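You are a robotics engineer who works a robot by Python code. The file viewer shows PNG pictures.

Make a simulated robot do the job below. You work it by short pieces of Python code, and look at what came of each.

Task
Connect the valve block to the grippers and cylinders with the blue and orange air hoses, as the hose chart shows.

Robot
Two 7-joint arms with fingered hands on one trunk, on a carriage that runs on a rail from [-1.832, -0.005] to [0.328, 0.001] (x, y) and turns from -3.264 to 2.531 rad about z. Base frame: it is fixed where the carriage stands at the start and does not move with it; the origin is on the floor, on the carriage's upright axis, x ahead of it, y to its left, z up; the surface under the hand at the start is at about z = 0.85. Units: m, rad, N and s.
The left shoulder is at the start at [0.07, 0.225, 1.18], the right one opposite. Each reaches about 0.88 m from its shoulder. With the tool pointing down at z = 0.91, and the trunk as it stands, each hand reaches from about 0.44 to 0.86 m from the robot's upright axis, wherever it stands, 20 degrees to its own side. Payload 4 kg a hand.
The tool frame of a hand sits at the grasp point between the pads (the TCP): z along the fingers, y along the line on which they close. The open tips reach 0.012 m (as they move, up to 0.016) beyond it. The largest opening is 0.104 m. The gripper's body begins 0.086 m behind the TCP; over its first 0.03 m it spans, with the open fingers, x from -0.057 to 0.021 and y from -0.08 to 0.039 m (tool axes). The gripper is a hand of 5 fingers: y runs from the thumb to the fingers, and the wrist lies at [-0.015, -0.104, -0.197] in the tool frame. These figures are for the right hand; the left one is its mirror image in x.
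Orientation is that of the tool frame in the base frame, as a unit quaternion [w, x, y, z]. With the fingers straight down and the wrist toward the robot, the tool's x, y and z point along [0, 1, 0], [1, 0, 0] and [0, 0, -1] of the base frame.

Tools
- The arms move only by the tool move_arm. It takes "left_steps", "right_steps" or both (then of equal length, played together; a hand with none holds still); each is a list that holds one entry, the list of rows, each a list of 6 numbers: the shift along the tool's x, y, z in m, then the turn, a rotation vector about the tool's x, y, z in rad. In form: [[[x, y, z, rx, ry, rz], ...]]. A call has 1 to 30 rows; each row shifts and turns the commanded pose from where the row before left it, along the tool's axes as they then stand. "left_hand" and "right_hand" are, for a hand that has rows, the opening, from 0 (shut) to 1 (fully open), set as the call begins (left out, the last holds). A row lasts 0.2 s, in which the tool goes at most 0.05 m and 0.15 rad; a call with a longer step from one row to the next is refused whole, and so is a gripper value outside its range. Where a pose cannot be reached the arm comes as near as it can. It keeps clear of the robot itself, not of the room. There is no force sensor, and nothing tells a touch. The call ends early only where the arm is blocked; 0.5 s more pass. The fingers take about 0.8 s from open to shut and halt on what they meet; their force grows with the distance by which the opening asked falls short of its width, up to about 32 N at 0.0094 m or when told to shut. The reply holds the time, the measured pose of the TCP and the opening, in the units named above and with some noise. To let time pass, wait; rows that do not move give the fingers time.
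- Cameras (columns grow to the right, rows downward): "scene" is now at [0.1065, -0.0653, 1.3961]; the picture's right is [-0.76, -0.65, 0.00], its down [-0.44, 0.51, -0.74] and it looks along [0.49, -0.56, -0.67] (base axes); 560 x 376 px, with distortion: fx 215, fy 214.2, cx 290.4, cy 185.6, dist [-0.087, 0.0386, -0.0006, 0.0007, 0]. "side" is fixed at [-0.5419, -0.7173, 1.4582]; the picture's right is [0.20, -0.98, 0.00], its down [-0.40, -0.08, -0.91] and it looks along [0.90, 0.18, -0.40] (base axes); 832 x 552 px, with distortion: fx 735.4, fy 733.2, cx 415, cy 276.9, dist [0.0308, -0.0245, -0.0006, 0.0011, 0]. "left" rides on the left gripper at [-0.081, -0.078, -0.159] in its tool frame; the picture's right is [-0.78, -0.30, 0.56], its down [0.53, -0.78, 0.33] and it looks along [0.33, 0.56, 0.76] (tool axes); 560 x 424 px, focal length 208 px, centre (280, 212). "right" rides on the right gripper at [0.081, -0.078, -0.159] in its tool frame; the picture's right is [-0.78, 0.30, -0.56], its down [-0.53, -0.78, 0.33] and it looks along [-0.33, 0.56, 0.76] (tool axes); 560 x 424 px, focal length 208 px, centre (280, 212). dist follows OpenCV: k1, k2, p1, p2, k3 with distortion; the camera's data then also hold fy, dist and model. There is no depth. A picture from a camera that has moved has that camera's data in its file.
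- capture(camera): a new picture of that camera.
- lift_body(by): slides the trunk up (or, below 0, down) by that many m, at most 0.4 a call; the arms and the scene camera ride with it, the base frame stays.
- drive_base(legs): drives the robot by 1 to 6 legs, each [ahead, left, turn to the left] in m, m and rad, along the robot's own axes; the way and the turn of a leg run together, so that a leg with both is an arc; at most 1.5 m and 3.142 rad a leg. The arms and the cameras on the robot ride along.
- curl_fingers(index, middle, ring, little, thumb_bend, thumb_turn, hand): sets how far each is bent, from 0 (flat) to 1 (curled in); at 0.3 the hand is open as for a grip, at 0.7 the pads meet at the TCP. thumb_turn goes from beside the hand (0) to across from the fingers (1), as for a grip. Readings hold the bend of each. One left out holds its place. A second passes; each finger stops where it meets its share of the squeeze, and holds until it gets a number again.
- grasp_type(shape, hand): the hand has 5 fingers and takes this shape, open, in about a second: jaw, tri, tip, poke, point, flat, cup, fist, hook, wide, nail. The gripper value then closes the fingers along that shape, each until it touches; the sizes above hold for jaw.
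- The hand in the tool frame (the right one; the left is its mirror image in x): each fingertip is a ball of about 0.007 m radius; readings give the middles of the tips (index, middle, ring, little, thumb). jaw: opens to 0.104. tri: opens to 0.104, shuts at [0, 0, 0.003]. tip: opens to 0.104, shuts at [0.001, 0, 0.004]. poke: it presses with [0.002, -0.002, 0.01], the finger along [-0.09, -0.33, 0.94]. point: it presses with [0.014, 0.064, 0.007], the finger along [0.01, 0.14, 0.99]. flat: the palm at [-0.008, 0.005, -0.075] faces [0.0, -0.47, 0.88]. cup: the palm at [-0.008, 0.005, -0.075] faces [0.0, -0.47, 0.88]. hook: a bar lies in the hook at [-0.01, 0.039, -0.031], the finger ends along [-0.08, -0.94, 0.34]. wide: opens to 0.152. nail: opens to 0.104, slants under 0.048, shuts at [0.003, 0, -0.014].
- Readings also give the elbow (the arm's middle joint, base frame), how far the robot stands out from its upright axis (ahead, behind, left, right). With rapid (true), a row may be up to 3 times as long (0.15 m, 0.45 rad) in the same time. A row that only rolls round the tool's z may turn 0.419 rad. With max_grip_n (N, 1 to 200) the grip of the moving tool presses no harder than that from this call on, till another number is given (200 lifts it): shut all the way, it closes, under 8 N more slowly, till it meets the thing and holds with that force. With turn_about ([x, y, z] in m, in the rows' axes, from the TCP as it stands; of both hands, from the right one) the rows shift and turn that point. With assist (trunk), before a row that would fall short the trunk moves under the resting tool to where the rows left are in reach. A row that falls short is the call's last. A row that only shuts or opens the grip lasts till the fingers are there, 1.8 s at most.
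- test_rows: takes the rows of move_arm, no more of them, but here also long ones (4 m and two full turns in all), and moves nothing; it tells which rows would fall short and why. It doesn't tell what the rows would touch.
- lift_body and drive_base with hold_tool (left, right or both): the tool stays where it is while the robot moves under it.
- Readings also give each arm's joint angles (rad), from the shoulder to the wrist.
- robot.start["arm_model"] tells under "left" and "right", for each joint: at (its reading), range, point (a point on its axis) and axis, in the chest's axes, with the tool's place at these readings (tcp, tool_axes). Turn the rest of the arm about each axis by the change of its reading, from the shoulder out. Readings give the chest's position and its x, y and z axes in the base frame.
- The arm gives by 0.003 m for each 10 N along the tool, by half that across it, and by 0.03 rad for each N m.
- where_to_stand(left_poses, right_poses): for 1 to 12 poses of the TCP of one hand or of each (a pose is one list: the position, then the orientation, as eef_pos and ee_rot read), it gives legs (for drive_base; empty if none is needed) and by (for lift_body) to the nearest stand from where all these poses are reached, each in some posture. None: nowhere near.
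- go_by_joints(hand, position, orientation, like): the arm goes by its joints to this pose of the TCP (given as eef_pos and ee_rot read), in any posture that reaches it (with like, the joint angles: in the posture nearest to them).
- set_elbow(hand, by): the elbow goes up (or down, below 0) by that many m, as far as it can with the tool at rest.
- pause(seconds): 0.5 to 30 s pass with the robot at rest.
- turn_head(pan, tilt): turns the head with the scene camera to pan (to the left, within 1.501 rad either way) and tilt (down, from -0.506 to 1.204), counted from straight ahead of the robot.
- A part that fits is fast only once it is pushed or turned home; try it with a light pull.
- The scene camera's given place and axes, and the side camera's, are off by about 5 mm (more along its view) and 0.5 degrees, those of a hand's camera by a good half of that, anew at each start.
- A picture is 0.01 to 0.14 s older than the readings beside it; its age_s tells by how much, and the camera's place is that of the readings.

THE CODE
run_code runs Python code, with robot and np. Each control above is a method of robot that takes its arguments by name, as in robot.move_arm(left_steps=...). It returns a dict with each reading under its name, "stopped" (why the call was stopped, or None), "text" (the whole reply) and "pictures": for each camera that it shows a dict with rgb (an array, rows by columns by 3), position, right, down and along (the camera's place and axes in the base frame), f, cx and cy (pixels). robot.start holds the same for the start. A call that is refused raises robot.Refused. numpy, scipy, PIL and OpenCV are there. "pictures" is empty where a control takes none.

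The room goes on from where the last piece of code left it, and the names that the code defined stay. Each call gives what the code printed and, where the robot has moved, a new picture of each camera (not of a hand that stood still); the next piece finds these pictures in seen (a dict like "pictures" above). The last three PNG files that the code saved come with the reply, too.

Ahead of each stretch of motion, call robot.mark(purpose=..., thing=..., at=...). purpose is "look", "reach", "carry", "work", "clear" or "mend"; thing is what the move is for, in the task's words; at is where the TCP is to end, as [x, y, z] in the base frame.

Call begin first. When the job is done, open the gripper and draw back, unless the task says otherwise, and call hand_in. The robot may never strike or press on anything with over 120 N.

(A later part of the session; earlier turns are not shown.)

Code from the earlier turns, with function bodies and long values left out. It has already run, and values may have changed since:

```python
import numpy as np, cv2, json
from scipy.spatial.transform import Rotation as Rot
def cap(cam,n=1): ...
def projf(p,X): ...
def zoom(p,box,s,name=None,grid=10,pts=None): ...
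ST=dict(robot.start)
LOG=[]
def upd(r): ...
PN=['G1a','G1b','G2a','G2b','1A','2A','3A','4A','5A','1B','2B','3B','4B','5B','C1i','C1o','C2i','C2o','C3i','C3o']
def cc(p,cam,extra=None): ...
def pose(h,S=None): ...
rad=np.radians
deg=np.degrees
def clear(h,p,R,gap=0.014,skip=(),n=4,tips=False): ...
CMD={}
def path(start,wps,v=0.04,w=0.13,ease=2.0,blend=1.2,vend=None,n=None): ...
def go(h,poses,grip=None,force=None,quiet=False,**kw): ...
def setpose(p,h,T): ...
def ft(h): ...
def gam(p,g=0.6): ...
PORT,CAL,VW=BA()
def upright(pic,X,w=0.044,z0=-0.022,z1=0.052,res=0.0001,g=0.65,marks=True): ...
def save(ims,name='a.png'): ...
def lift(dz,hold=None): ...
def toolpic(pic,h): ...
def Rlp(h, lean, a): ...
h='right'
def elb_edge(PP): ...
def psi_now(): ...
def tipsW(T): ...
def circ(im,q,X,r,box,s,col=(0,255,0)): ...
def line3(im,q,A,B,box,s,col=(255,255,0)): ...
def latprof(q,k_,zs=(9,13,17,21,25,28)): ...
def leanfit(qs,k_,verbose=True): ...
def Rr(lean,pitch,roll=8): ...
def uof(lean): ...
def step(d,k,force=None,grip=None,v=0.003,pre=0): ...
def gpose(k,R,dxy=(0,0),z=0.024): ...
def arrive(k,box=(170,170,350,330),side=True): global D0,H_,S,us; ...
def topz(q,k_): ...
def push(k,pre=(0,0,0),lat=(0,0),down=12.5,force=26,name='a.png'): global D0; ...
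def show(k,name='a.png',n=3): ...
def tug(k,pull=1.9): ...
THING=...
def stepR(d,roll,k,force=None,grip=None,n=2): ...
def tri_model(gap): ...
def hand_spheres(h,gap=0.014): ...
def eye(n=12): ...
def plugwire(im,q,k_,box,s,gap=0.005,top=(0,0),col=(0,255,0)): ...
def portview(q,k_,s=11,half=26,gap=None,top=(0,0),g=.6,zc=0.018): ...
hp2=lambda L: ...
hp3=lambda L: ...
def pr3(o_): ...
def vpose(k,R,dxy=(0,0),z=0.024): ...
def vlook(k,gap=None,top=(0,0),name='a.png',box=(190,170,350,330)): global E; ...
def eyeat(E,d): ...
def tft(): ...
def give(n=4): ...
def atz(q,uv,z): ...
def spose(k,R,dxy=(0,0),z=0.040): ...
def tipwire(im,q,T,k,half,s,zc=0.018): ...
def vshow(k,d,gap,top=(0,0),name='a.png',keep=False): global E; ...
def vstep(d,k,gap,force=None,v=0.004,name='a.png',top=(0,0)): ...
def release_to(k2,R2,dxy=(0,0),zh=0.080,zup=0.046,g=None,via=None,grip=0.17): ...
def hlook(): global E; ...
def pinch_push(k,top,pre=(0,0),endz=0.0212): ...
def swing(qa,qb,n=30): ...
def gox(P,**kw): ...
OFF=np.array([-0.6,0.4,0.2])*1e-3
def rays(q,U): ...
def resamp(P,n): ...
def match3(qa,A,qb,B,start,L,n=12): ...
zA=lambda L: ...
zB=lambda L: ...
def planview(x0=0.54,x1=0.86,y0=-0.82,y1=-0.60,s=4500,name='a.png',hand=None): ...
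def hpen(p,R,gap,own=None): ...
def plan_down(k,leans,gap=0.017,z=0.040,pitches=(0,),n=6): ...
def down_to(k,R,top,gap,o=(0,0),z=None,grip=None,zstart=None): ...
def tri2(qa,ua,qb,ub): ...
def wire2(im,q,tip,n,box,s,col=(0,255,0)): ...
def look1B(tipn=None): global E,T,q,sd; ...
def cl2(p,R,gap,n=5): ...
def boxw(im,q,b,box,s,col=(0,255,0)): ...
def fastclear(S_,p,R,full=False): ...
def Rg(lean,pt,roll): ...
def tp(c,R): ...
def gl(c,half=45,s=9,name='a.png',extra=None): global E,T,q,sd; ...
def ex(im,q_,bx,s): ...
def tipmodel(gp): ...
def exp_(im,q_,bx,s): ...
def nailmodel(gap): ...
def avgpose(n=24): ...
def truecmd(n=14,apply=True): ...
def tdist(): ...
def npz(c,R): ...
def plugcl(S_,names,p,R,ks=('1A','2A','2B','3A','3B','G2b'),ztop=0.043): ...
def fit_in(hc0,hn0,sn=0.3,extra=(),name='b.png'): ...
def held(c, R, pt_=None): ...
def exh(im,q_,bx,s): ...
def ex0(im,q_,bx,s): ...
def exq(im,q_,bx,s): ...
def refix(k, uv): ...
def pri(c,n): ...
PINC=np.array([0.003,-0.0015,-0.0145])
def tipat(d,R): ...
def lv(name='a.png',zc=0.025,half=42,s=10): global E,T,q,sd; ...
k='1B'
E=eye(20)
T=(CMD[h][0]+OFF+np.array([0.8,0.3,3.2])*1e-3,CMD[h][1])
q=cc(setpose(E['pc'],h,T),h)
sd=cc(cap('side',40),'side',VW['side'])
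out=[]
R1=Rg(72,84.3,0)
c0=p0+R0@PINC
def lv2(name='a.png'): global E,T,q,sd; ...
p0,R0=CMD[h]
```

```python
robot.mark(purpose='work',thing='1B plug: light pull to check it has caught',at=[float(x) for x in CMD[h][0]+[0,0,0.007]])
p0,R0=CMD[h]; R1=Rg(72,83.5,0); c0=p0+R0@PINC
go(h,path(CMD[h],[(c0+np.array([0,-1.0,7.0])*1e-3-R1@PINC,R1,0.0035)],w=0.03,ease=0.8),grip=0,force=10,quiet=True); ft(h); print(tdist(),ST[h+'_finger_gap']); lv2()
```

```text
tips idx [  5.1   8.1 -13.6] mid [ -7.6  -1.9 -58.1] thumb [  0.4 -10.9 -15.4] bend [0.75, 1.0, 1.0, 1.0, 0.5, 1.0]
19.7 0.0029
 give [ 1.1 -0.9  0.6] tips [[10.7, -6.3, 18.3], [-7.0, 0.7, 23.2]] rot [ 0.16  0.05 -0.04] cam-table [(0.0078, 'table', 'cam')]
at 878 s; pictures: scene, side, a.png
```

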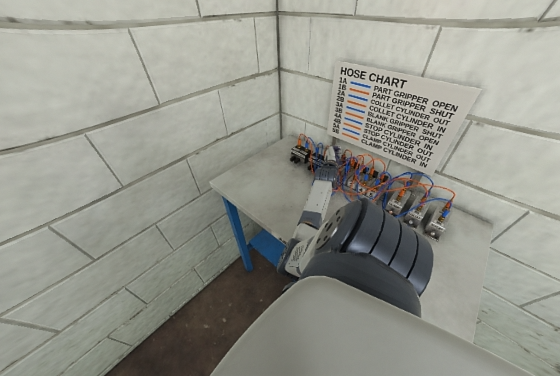

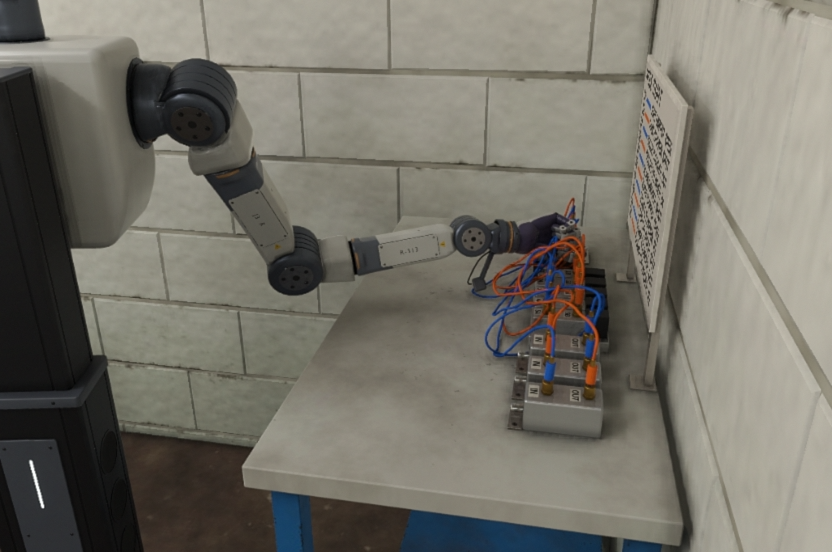

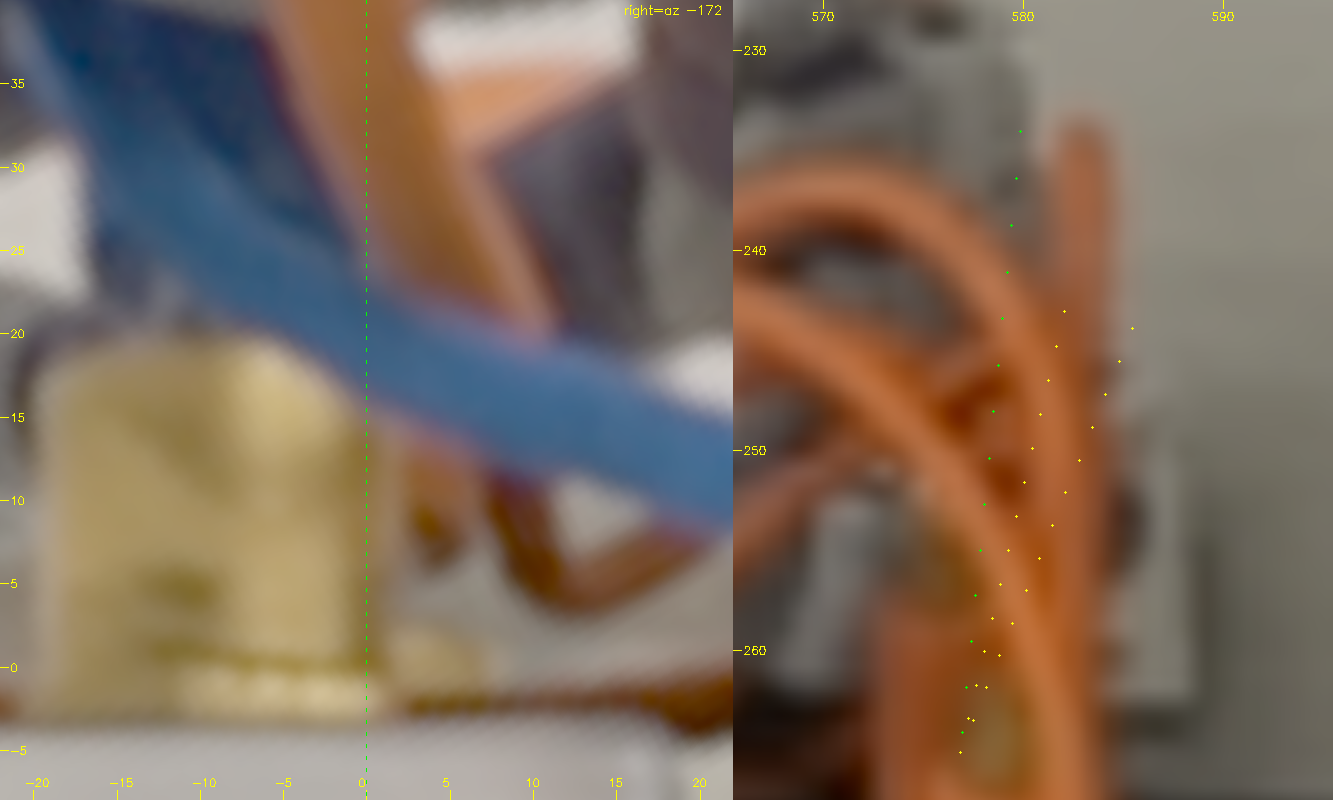

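```python
robot.mark(purpose='clear',thing='1B plug',at=[0.758,-0.765,1.03])
p0,R0=CMD[h]
go(h,[(p0+[0,0,-0.0012],R0)],quiet=True)
go(h,[CMD[h]],grip=0.145,force=200,quiet=True); ft(h); print(tdist()); lv2('b.png')
S3,N3=nailmodel(0.016)
P=path(CMD[h],[(p0+np.array([1.5,3,8])*1e-3,R0,0.005),(p0+np.array([3,8,24])*1e-3,R0,0.009),held(PORT[k]+[0.004,0.010,0.066],Rg(72,70,0),PINC)+(0.012,)],ease=1)
print([plugcl(S3,N3,a+OFF,b,ks=('1A','2A','2B'))[0] for a,b in P])
```

```text
tips idx [  2.6  16.  -14.2] mid [ -8.6  -4.2 -46.5] thumb [  2.6 -16.2 -14.7] bend [0.72, 0.92, 0.95, 0.97, 0.5, 1.0]
32.2
 give [ 0.9 -0.6 -0. ] tips [[18.2, -8.2, 19.0], [-12.3, 2.2, 19.0]] rot [-0.08  0.03 -0.17] cam-table [(0.0059, 'table', 'cam')]
[(2.7, '1A', 'thumb'), (2.6, '1A', 'thumb'), (4.1, '1A', 'thumb'), (6.8, '1A', 'thumb'), (10.3, '2A', 'thumb'), (19.8, '2A', 'thumb'), (24.4, '2B', 'thumb')]
at 883 s; pictures: scene, right, side, b.png
```

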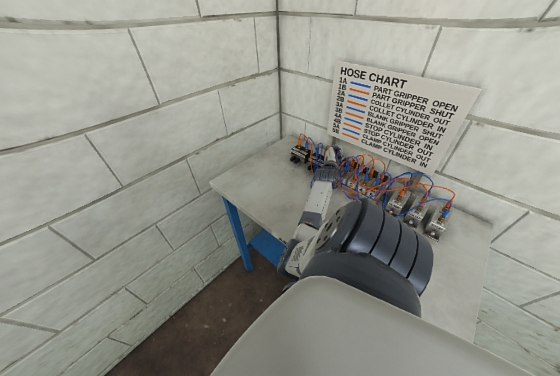

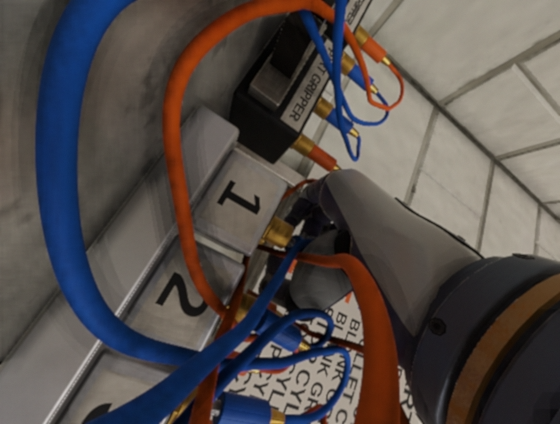

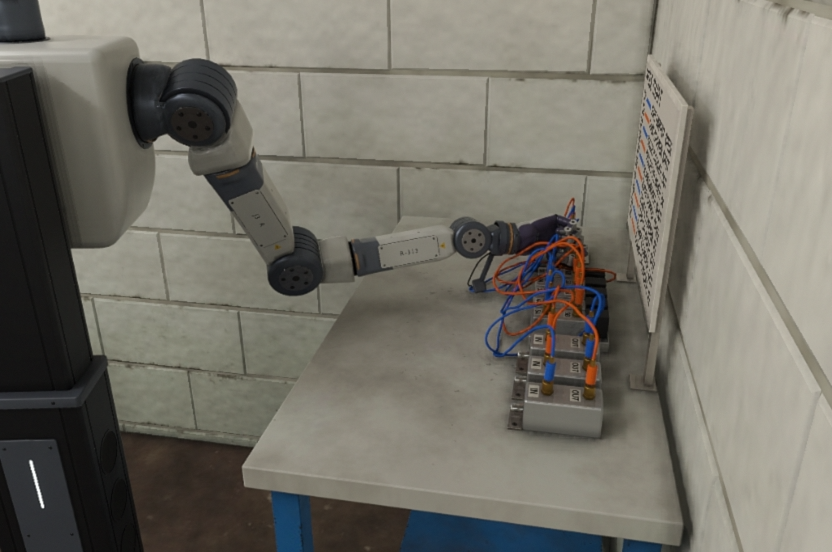

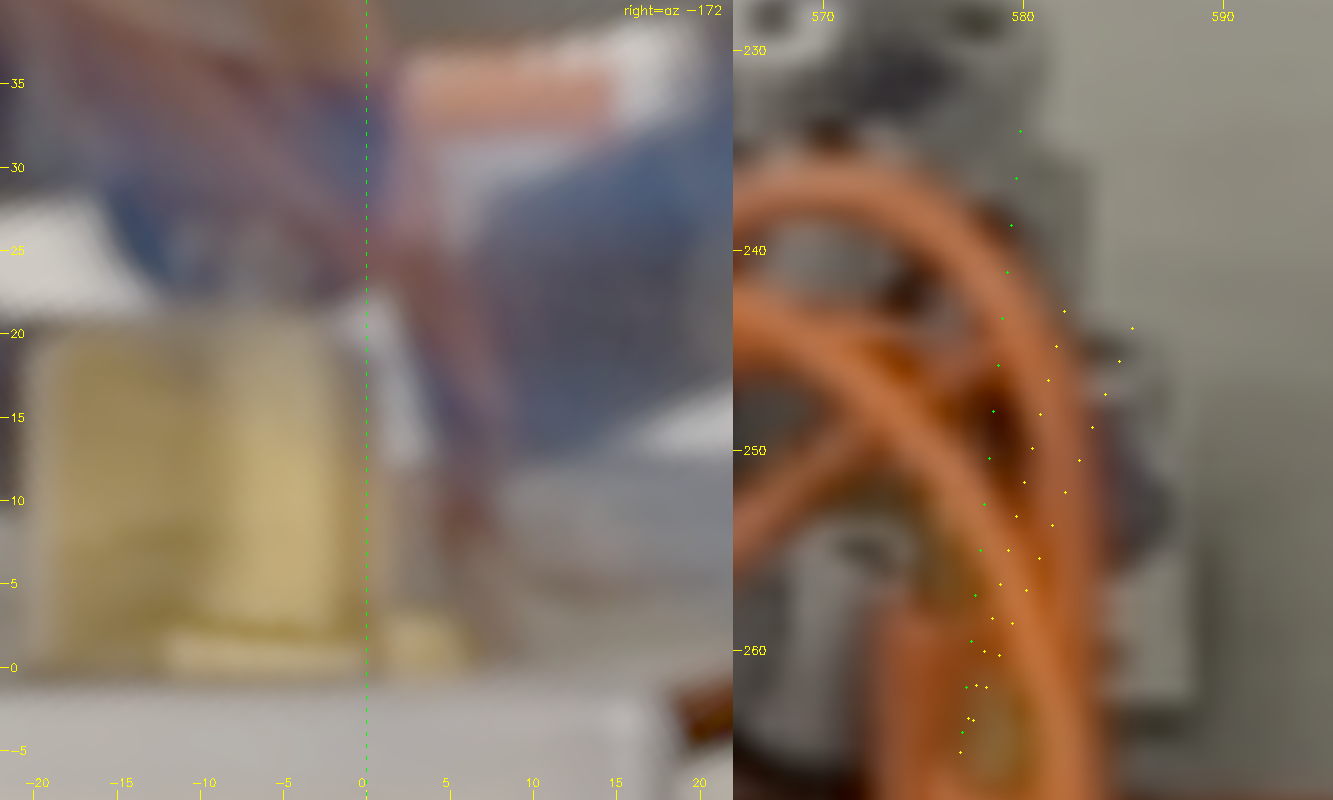

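```python
sd=cc(cap('side',30),'side',VW['side']); E=eye(8); q,T=eyeat(E,OFF*1e3)
save([zoom(gam(sd,.6),(545,225,630,300),12,grid=10),zoom(gam(q,.45),(220,170,380,330),5.5,grid=20)],'a.png')
```

```text
at 883 s; pictures: a.png
```

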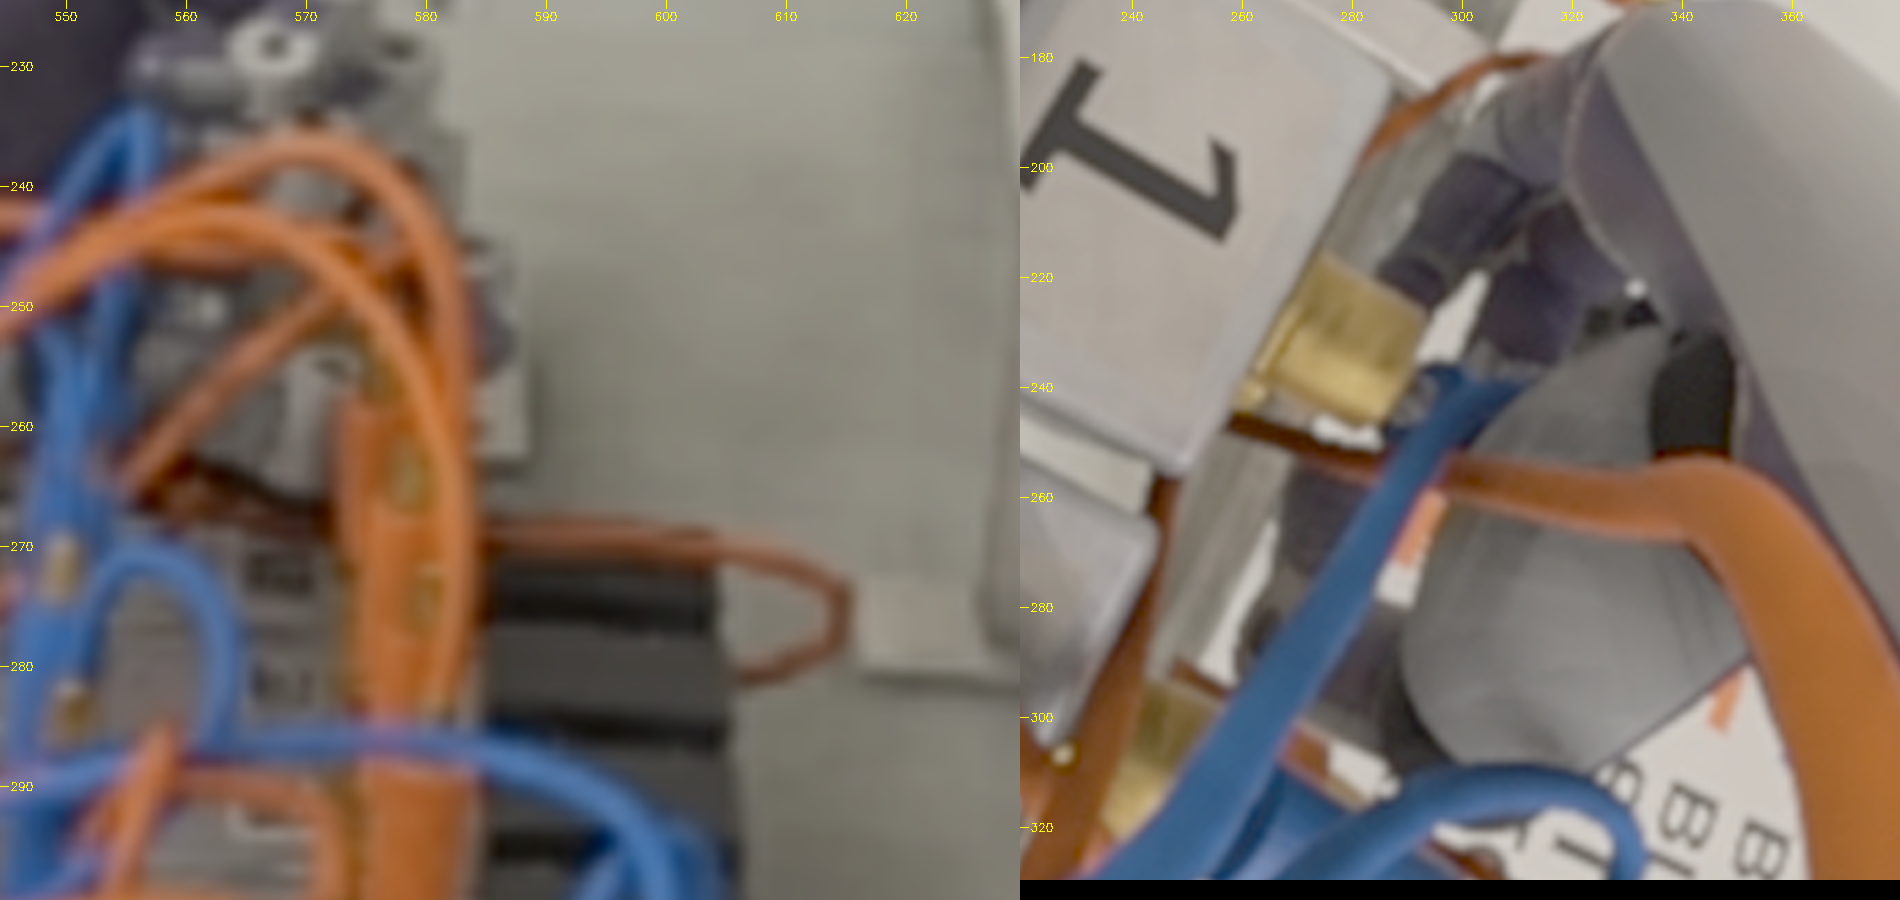

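```python
robot.mark(purpose='mend',thing='fallen 1B plug: go to it',at=[0.79,-0.78,0.99])
p0,R0=CMD[h]
P=path(CMD[h],[(p0+np.array([1.5,2,9])*1e-3,R0,0.006),(p0+np.array([3,4,26])*1e-3,R0,0.010),held(PORT[k]+[0.004,0.002,0.066],Rg(72,68,0),PINC)+(0.012,),held((0.775,-0.775,0.995),Rg(70,35,0),PINC)+(0.012,),held((0.795,-0.782,0.990),Rg(66,10,0),PINC)+(0.012,)],ease=1.2,w=0.12)
print(min(plugcl(S3,N3,a+OFF,b,ks=('1A','2A','2B'))[0] for a,b in P),min(fastclear(S3,a+OFF,b,True)[0][4] for a,b in P),elb_edge(P)); gox(P); ft(h)
gl((0.79,-0.80,0.88),half=60,s=7)
```

```text
(2.3, '1A', 'thumb') 0.014012398956069103 0.10003177558455303
t=886.5 right at [ 0.7941 -0.7864  0.9747] meas-cmd [-0.6445  1.6093 -1.3412] [ 0.22 -0.02  0.  ] fk-cmd [ 0.8  1.1 -1.6] gap 0.0161 q [0.794, 0.813, 1.473, 1.038, -0.265, -1.367, -1.1] elbow [0.6627, -0.4186, 1.1053] chest z 1.2575
 tips idx [  3.3  15.  -14.1] mid [ -8.6  -4.7 -46.9] thumb [  1.9 -15.5 -15.3] bend [0.73, 0.93, 0.95, 0.96, 0.5, 1.0]
 tips [[0.8102, -0.7885, 0.9879], [0.7818, -0.7772, 0.9893]] give [ 0.7  1.  -1.7]
at 887 s; pictures: scene, right, side, a.png
```

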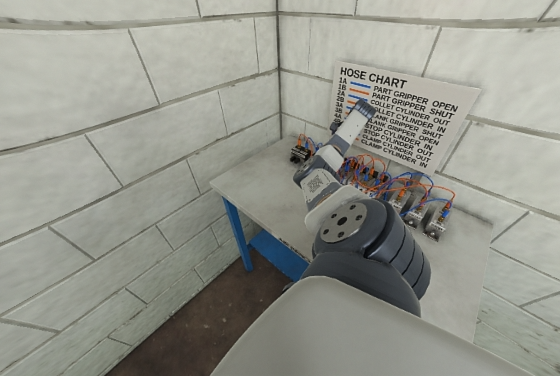

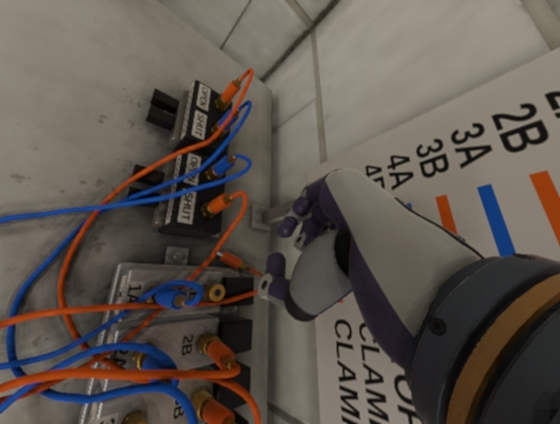

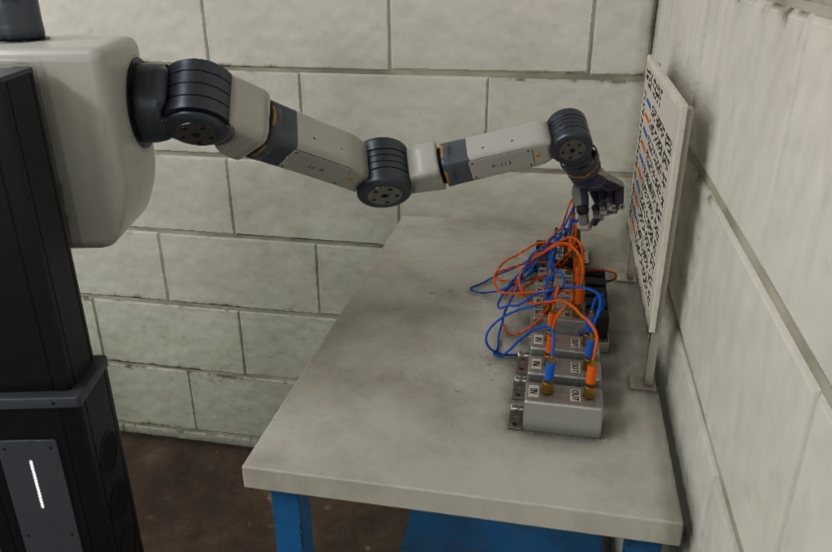

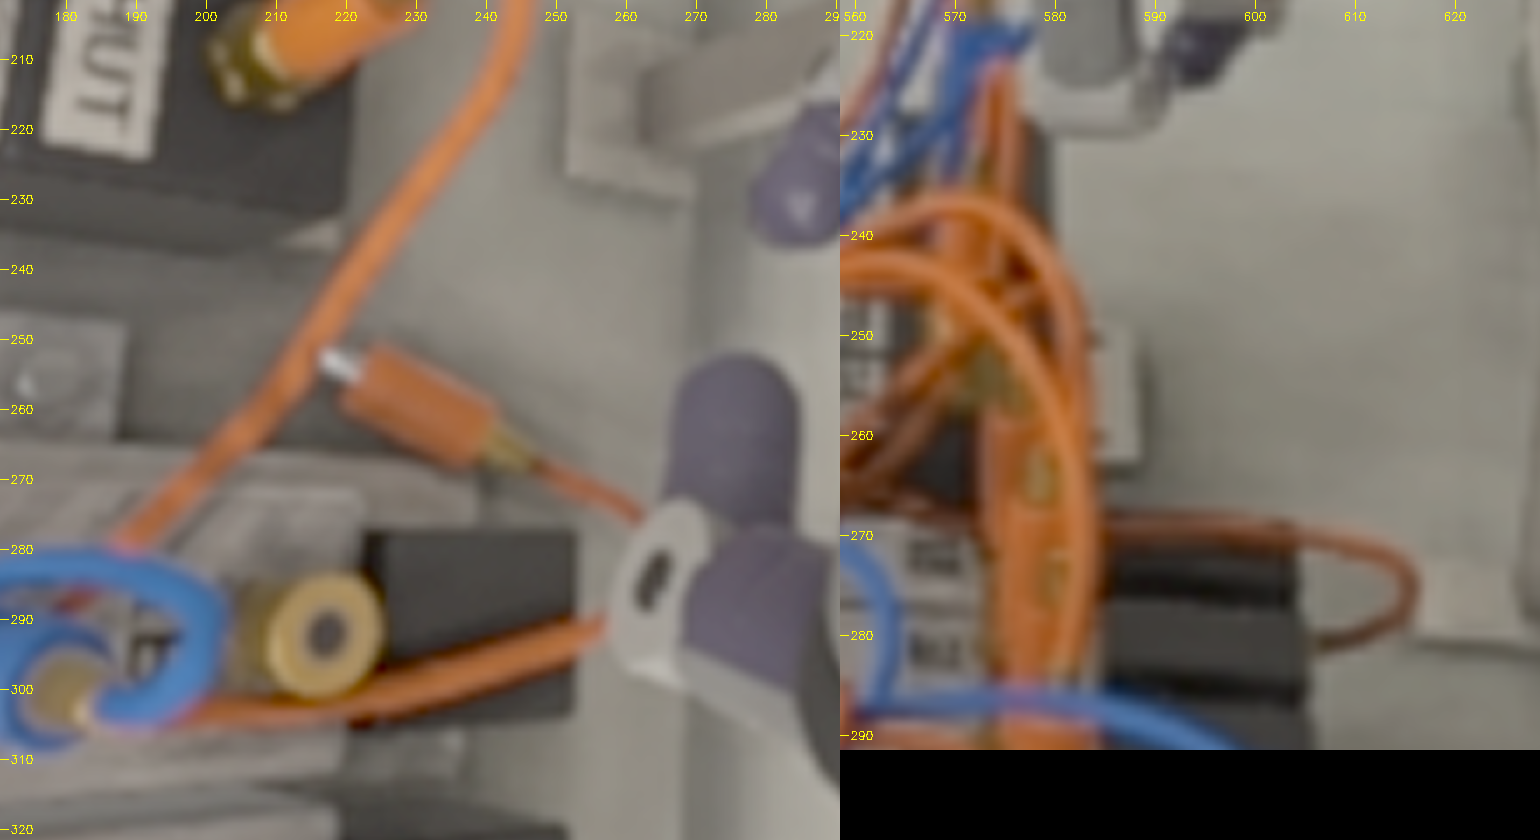

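```python
for nm,uv in (('nip',(218,253)),('front',(222.5,255.7)),('rear',(239,263)),('tail',(246,267.5))): print(nm,[atz(q,uv,z).round(4).tolist() for z in (0.8543,0.862)])
save([zoom(gam(q,.55),(0,250,300,424),4.2,grid=20),zoom(gam(sd,.6),(465,215,625,345),5.6,grid=20)],'a.png'); q6=q
for kk in ('1A','2A','2B','3A','3B'): print(kk,projf(q,PORT[kk]+[0,0,0.043])[0].round(1),projf(sd,PORT[kk]+[0,0,0.043])[0].round(1))
```

```text
nip [[0.8032, -0.7934, 0.8543], [0.8021, -0.7895, 0.862]]
front [[0.8002, -0.8003, 0.8543], [0.7992, -0.7962, 0.862]]
rear [[0.7922, -0.8267, 0.8543], [0.7914, -0.8219, 0.862]]
tail [[0.7865, -0.8389, 0.8543], [0.7859, -0.8337, 0.862]]
1A [179.9 295.6] [551.9 240.8]
2A [168.5 376.1] [551.2 249.6]
2B [239.8 356.6] [579.1 251.4]
3A [154.4 477.8] [550.5 258.8]
3B [235.9 433.3] [579.2 260.8]
at 887 s; pictures: none, as the robot has not moved
```

View /workdir/runs/start0/a.png

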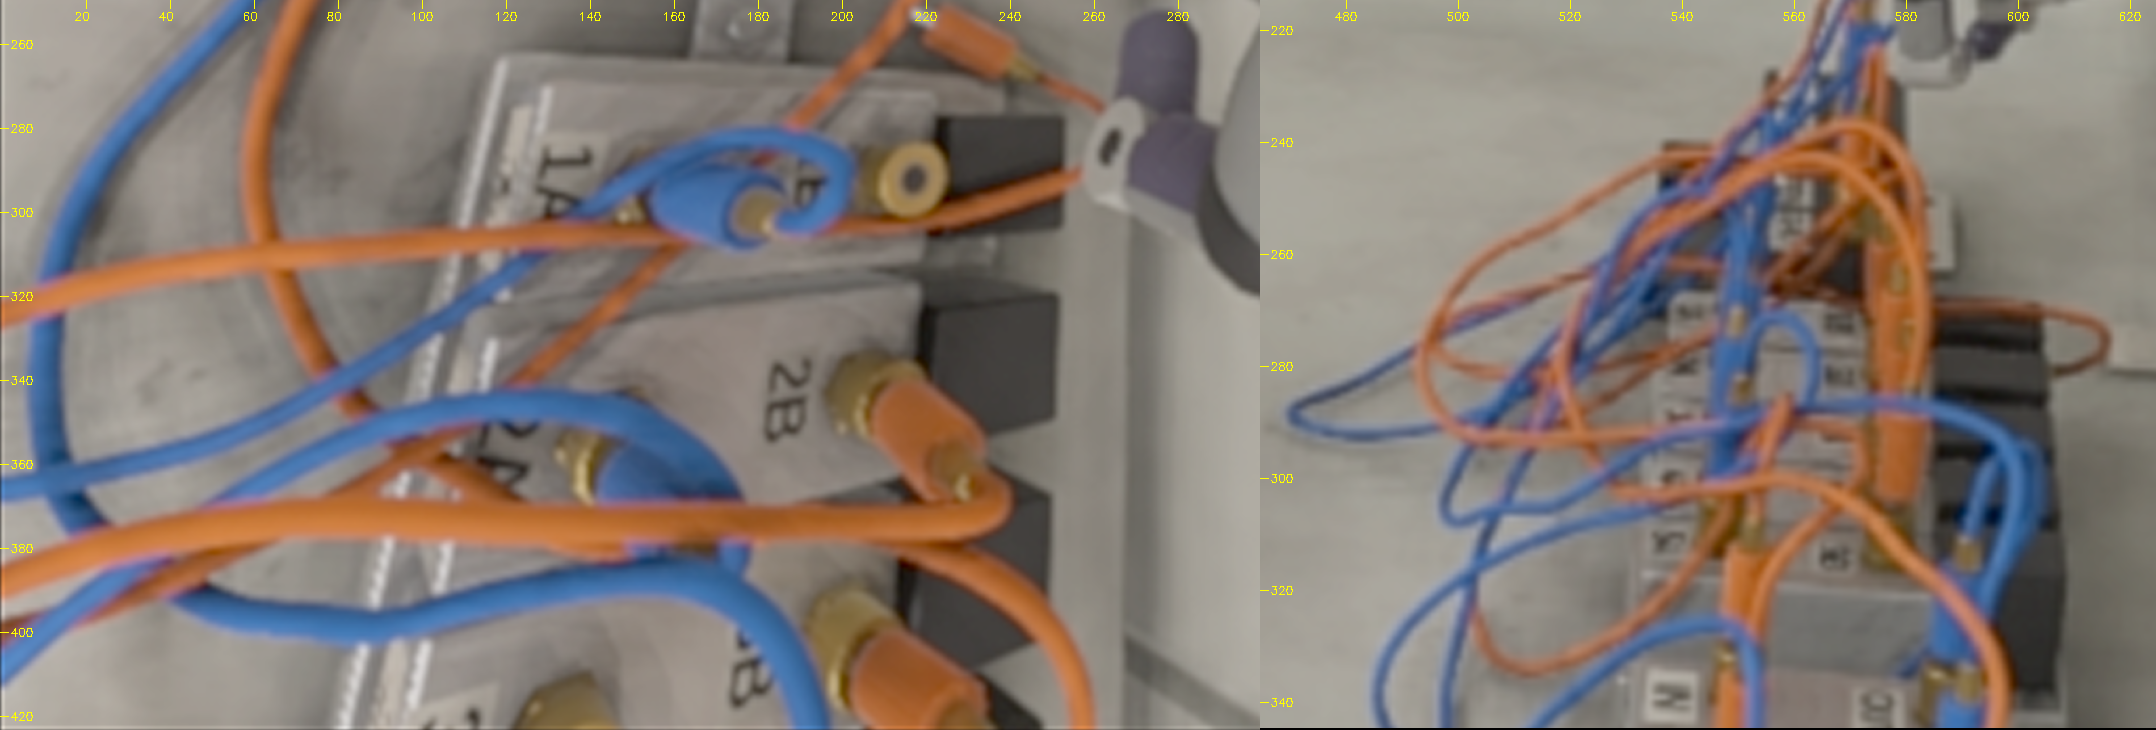

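```python
k='1A'; R=Rlp(h,12,0)
robot.mark(purpose='reach',thing=THING[k]+', to press it home',at=[float(x) for x in spose(k,R)])
lift(0.055); upd(robot.grasp_type(shape='tip',hand=h)); SHAPE='tip'
P=path(CMD[h],[(spose(k,R,(-3,-2),0.095),R,0.02),(spose(k,R,(-3,-2),0.072),R,0.012)],ease=1.4,w=0.13); gox(P,grip=0.16); ft(h); truecmd(8,apply=False)
def vl(k,gap=0.0065,top=(0,0),name='a.png',half=30,s=12):
    global E,q,T,sd
    E=eye(14); g=give(0)[0]; T=(CMD[h][0]+OFF+g*0.5e-3,CMD[h][1]); q=cc(setpose(E['pc'],h,T),h); sd=E['side']; E['q']=q; E['T']=T
    uv=projf(q,PORT[k]+[0,0,0.026])[0]; bx=(int(uv[0]-half),int(uv[1]-half),int(uv[0]-half)+2*half,int(uv[1]-half)+2*half)
    i0=zoom(gam(q,.5),bx,s,grid=5); i1=i0.copy(); plugwire(i1,q,k,bx,s,gap,top)
    for X_ in tipsW(T): circ(i1,q,X_,0.0065,bx,s,(255,255,0))
    us=projf(sd,PORT[k])[0]; sc=480/(0.10*735/np.linalg.norm(PORT[k]-sd['position'])); hw=240/sc; b2=(int(us[0]-hw),int(us[1]-2.5*hw),int(us[0]+hw),int(us[1]+0.5*hw)); i2=zoom(gam(sd,.7),b2,sc,grid=10); line3(i2,sd,PORT[k],PORT[k]+[0,0,0.055],b2,sc,(0,255,0))
    save([i0,i1,i2],name); print(' give',g.round(1),'tips',((tipsW(T)-PORT[k])*1e3).round(1).tolist())
vl(k,top=(-3,-2))
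```

```text
chest [0.3278, 0.0001, 1.3101] [0.328, 0.001, np.float64(0.23542385401623006), 1.3109999999999997]
t=891.4 right at [ 0.7546 -0.7188  0.9934] meas-cmd [-0.218   0.0228 -1.0733] [ 0.24 -0.09  0.06] fk-cmd [ 0.   0.  -1.5] gap 0.0155 q [0.894, 0.445, 1.55, 1.489, -0.761, -1.189, -0.258] elbow [0.712, -0.3059, 1.1261] chest z 1.3124
 tips idx [ 1.4 14.4  4.5] mid [ -8.6  -4.7 -46.9] thumb [ -0.5 -16.2   3.5] bend [0.63, 0.93, 0.95, 0.96, 0.64, 1.0]
40 resid 0.00043 true-CMD [ 0.67  0.26 -0.07] [-0.    0.02 -0.02]
 give [ 0.5 -0.4 -1.5] tips [[1.1, -17.1, 70.0], [-7.1, 12.4, 71.0]]
at 891 s; pictures: scene, right, left, side, a.png
```

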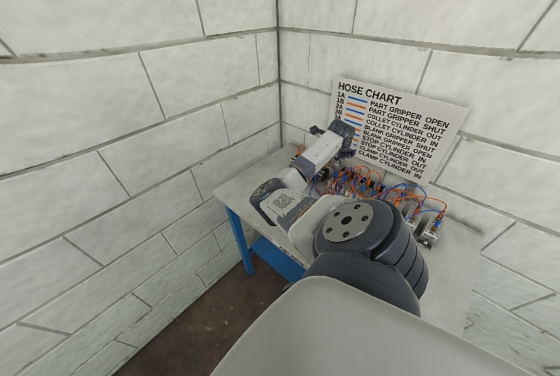

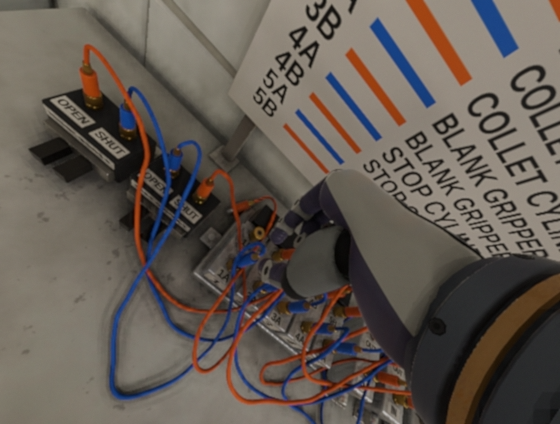

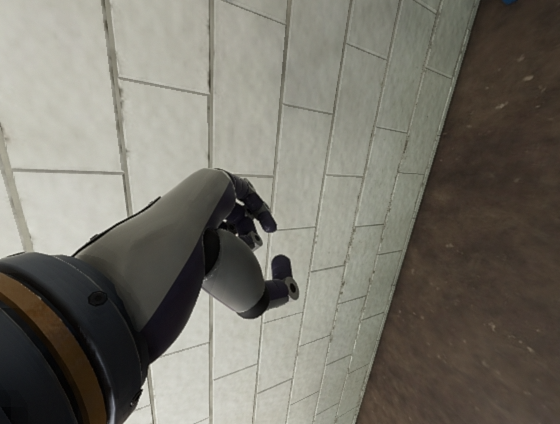

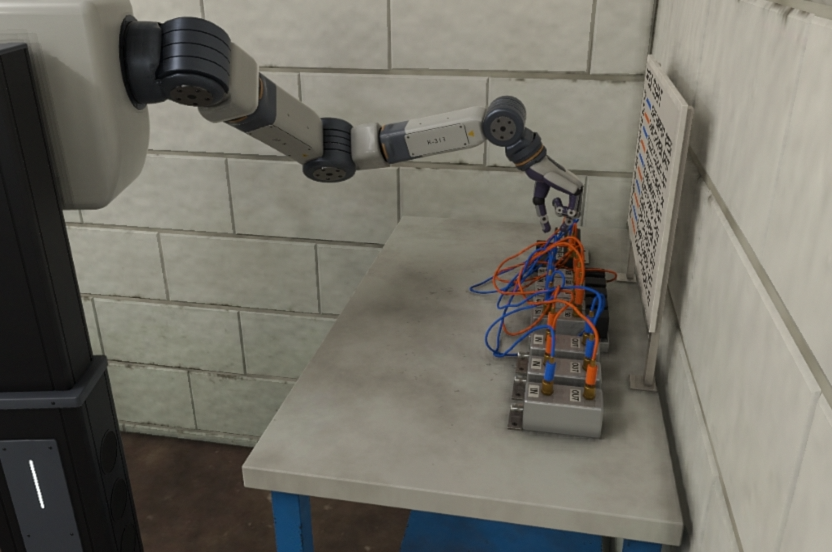

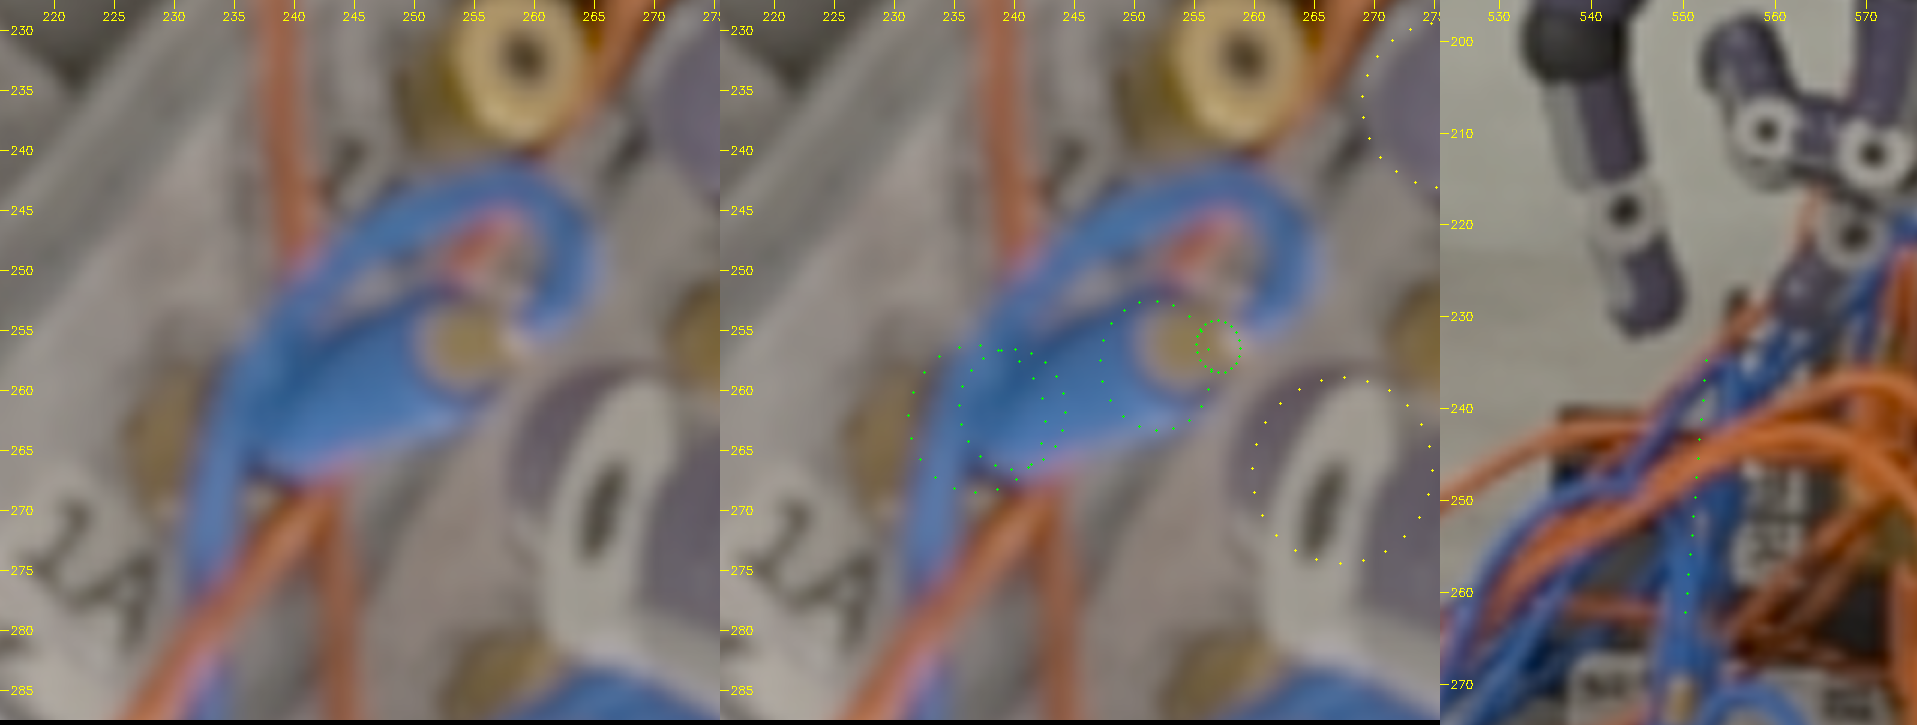

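```python
def tie(q_,k_,uv):
    d=PORT[k_]-atz(q_,uv,PORT[k_][2]); q2=dict(q_); q2['position']=q_['position']+d; print(' tie',(d*1e3).round(1)); return q2,d
qa,da=tie(q6,'1B',(217.3,292.3)); qb,db=tie(q,'1B',(259.3,232.2))
for a,b in (((183.7,301.3),(258.3,255.9)),((179,300.8),(253.7,256.3))):
    A,B=tri2(qa,a,qb,b); print(((A-PORT[k])*1e3).round(1),((B-PORT[k])*1e3).round(1))
print([((atz(qb,(258.3,255.9),PORT[k][2]+z)-PORT[k])*1e3).round(1).tolist() for z in (0.041,0.043)],((atz(qb,(253.5,256.4),PORT[k][2]+0.033)-PORT[k])*1e3).round(1))
qt=toolpic(E['pc'],h); print(projf(qt,np.array([[0.0007,-0.001,0.0008],[0.0017,-0.001,0.0008],[0.0007,0,0.0008],[0.0007,-0.001,0.0018]])).round(2))
```

```text
tie [ 0.7 -0.4  0. ]
 tie [0.6 0.8 0. ]
[-3.  -3.6 42.2] [-3.4 -2.7 41.9]
[-3.5 -5.1 28.9] [-3.5 -5.1 28.9]
[[-3.7, -3.2, 41.0], [-3.1, -2.2, 43.0]] [-2.1 -3.  33. ]
[[273.39 249.97]
 [272.51 249.44]
 [273.74 249.  ]
 [272.8  250.19]]
at 891 s; pictures: none, as the robot has not moved
```

```python
top=np.array([-3.2,-2.9]); HO=np.array([0.85,0.6])   # hand offset (actual - assumed), mm
def dn(k,R,top,gap,HO,bias=1.0,o=(0,0),z=None,grip=None):
    ux=R[:2,0]; z=z or gap+0.0335; xy=np.array(top)*0.93-HO-ux*bias; pg=spose(k,R,xy,z); o3=np.array([o[0],o[1],0])*1e-3
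    wp=[(pg+o3+[0,0,0.018],R,0.014)]+([(pg+o3+[0,0,0.004],R,0.009),(pg,R,0.006)] if np.hypot(*o)>3 else [(pg,R,0.008)])
    gox(path(CMD[h],wp,ease=1.2,w=0.12),grip=grip,quiet=True); ft(h); vl(k,gap,top,half=24,s=15)
dn(k,R,top,0.0065,HO)
def tailtool(uv,ztop):
    """tail top in the tool frame (mm), from its pixel and its height over the port"""
    X=atz(q,uv,PORT[k][2]+ztop); t_=T[1].T@(X-T[0])*1e3; f_=np.array(ST[h+'_fingertips'])*1e3; print(' tail in tool',t_.round(1),'port',((X-PORT[k])*1e3).round(1),'tips mid',((f_[0]+f_[4])/2).round(1)); return t_
```

```text
tips idx [ 1.4 14.4  4.5] mid [ -8.6  -4.7 -46.9] thumb [ -0.5 -16.2   3.5] bend [0.63, 0.93, 0.95, 0.96, 0.64, 1.0]
 give [ 1.1  0.7 -1.5] tips [[-0.4, -18.0, 38.0], [-8.6, 11.5, 39.0]]
at 893 s; pictures: scene, right, side, a.png
```

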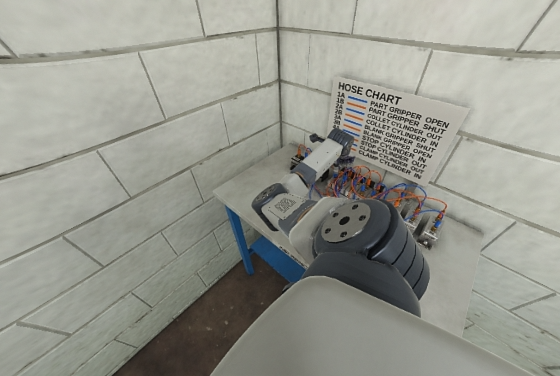

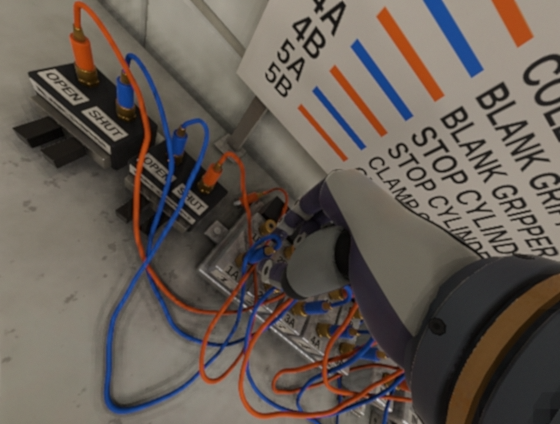

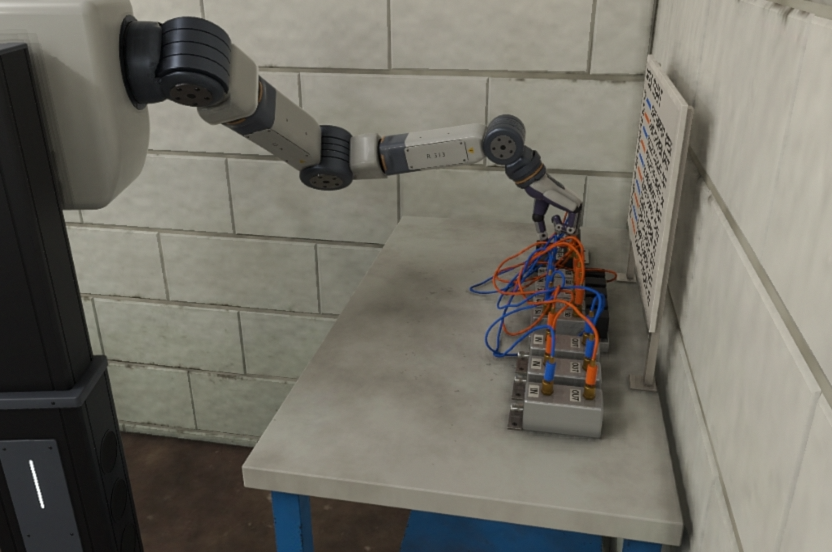

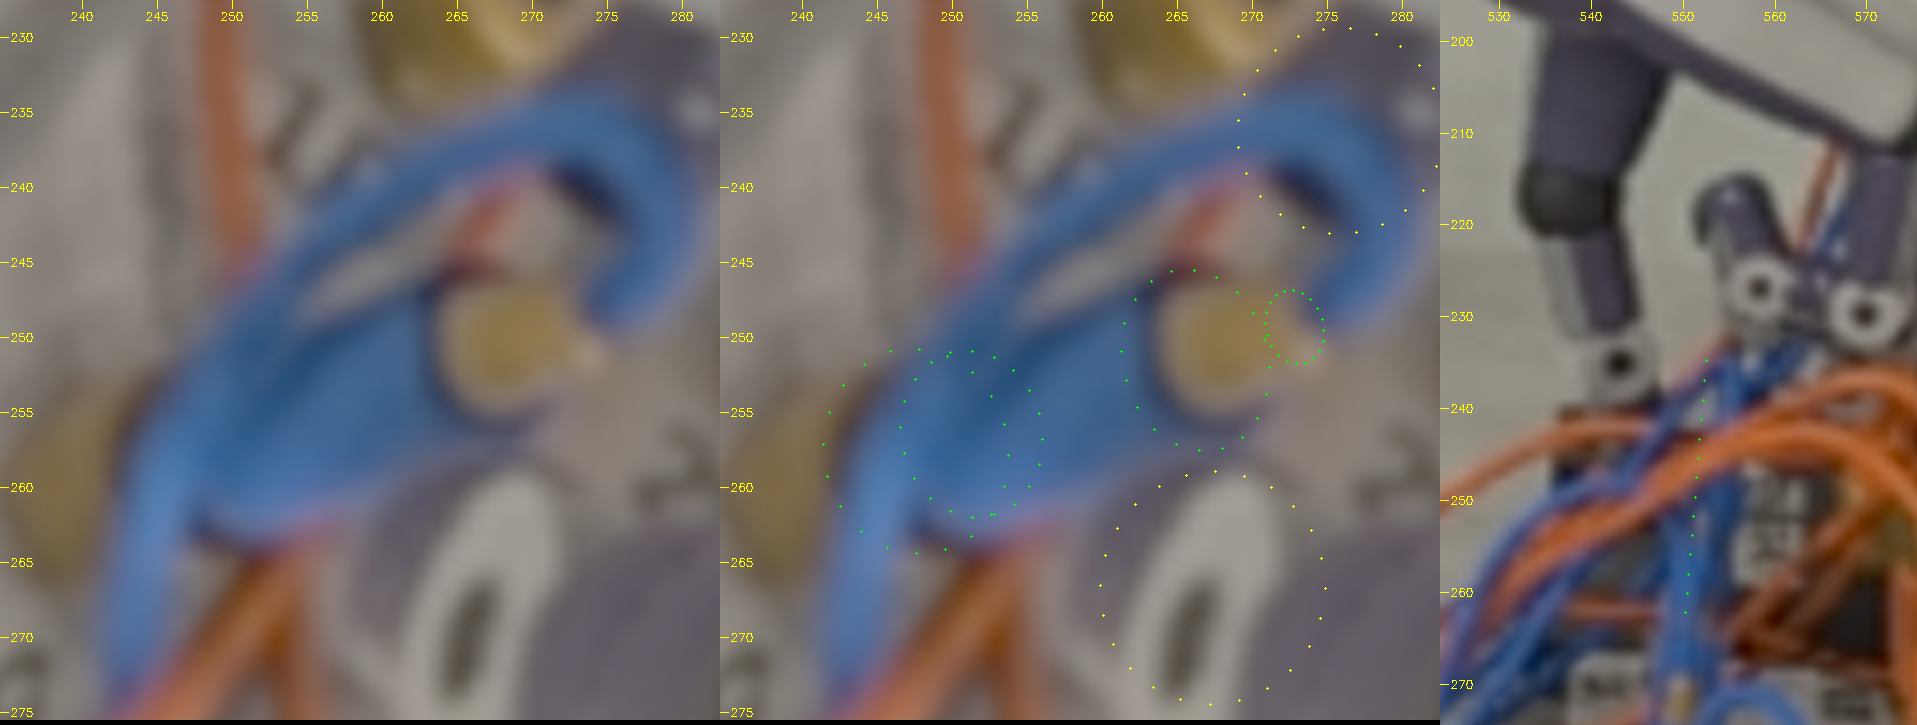

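```python
JT=np.linalg.inv(np.array([[-0.88,0.35],[-0.53,-0.97]]))
def pinch(k,uv,dz=0.0,target=(272.6,248.9),grip=0.015):
    """uv: pixel of the tail top now; dz: its height over the tip centres minus 2.5 mm"""
    R=CMD[h][1]; robot.mark(purpose='work',thing=THING[k]+': press it home',at=[float(x) for x in spose(k,R,(0,0),0.0315)])
    a,b=JT@(np.array(target)+np.array([0.59,-0.22])*dz-np.array(uv)); d=-(R@np.array([a,b*0.6,0])); print(' shift',d.round(1))
    if np.hypot(*d[:2])>0.5: go(h,[(CMD[h][0]+d*1e-3,R)],quiet=True)
    go(h,[CMD[h]],grip=grip,force=9,quiet=True); ft(h); print(' dist',tdist())
pinch(k,(273.3,250),dz=0.8); vl(k,0.0065,top,half=24,s=15)
```

```text
shift [-0.7  0.4 -0. ]
 tips idx [1.6 7.5 5. ] mid [ -9.2  -3.5 -52.7] thumb [-0.3 -9.5  3.4] bend [0.68, 0.97, 0.99, 0.99, 0.7, 1.0]
 dist 17.2
 give [ 1.6  0.8 -0.5] tips [[-2.1, -10.8, 38.1], [-7.5, 5.4, 39.7]]
at 895 s; pictures: scene, right, side, a.png
```

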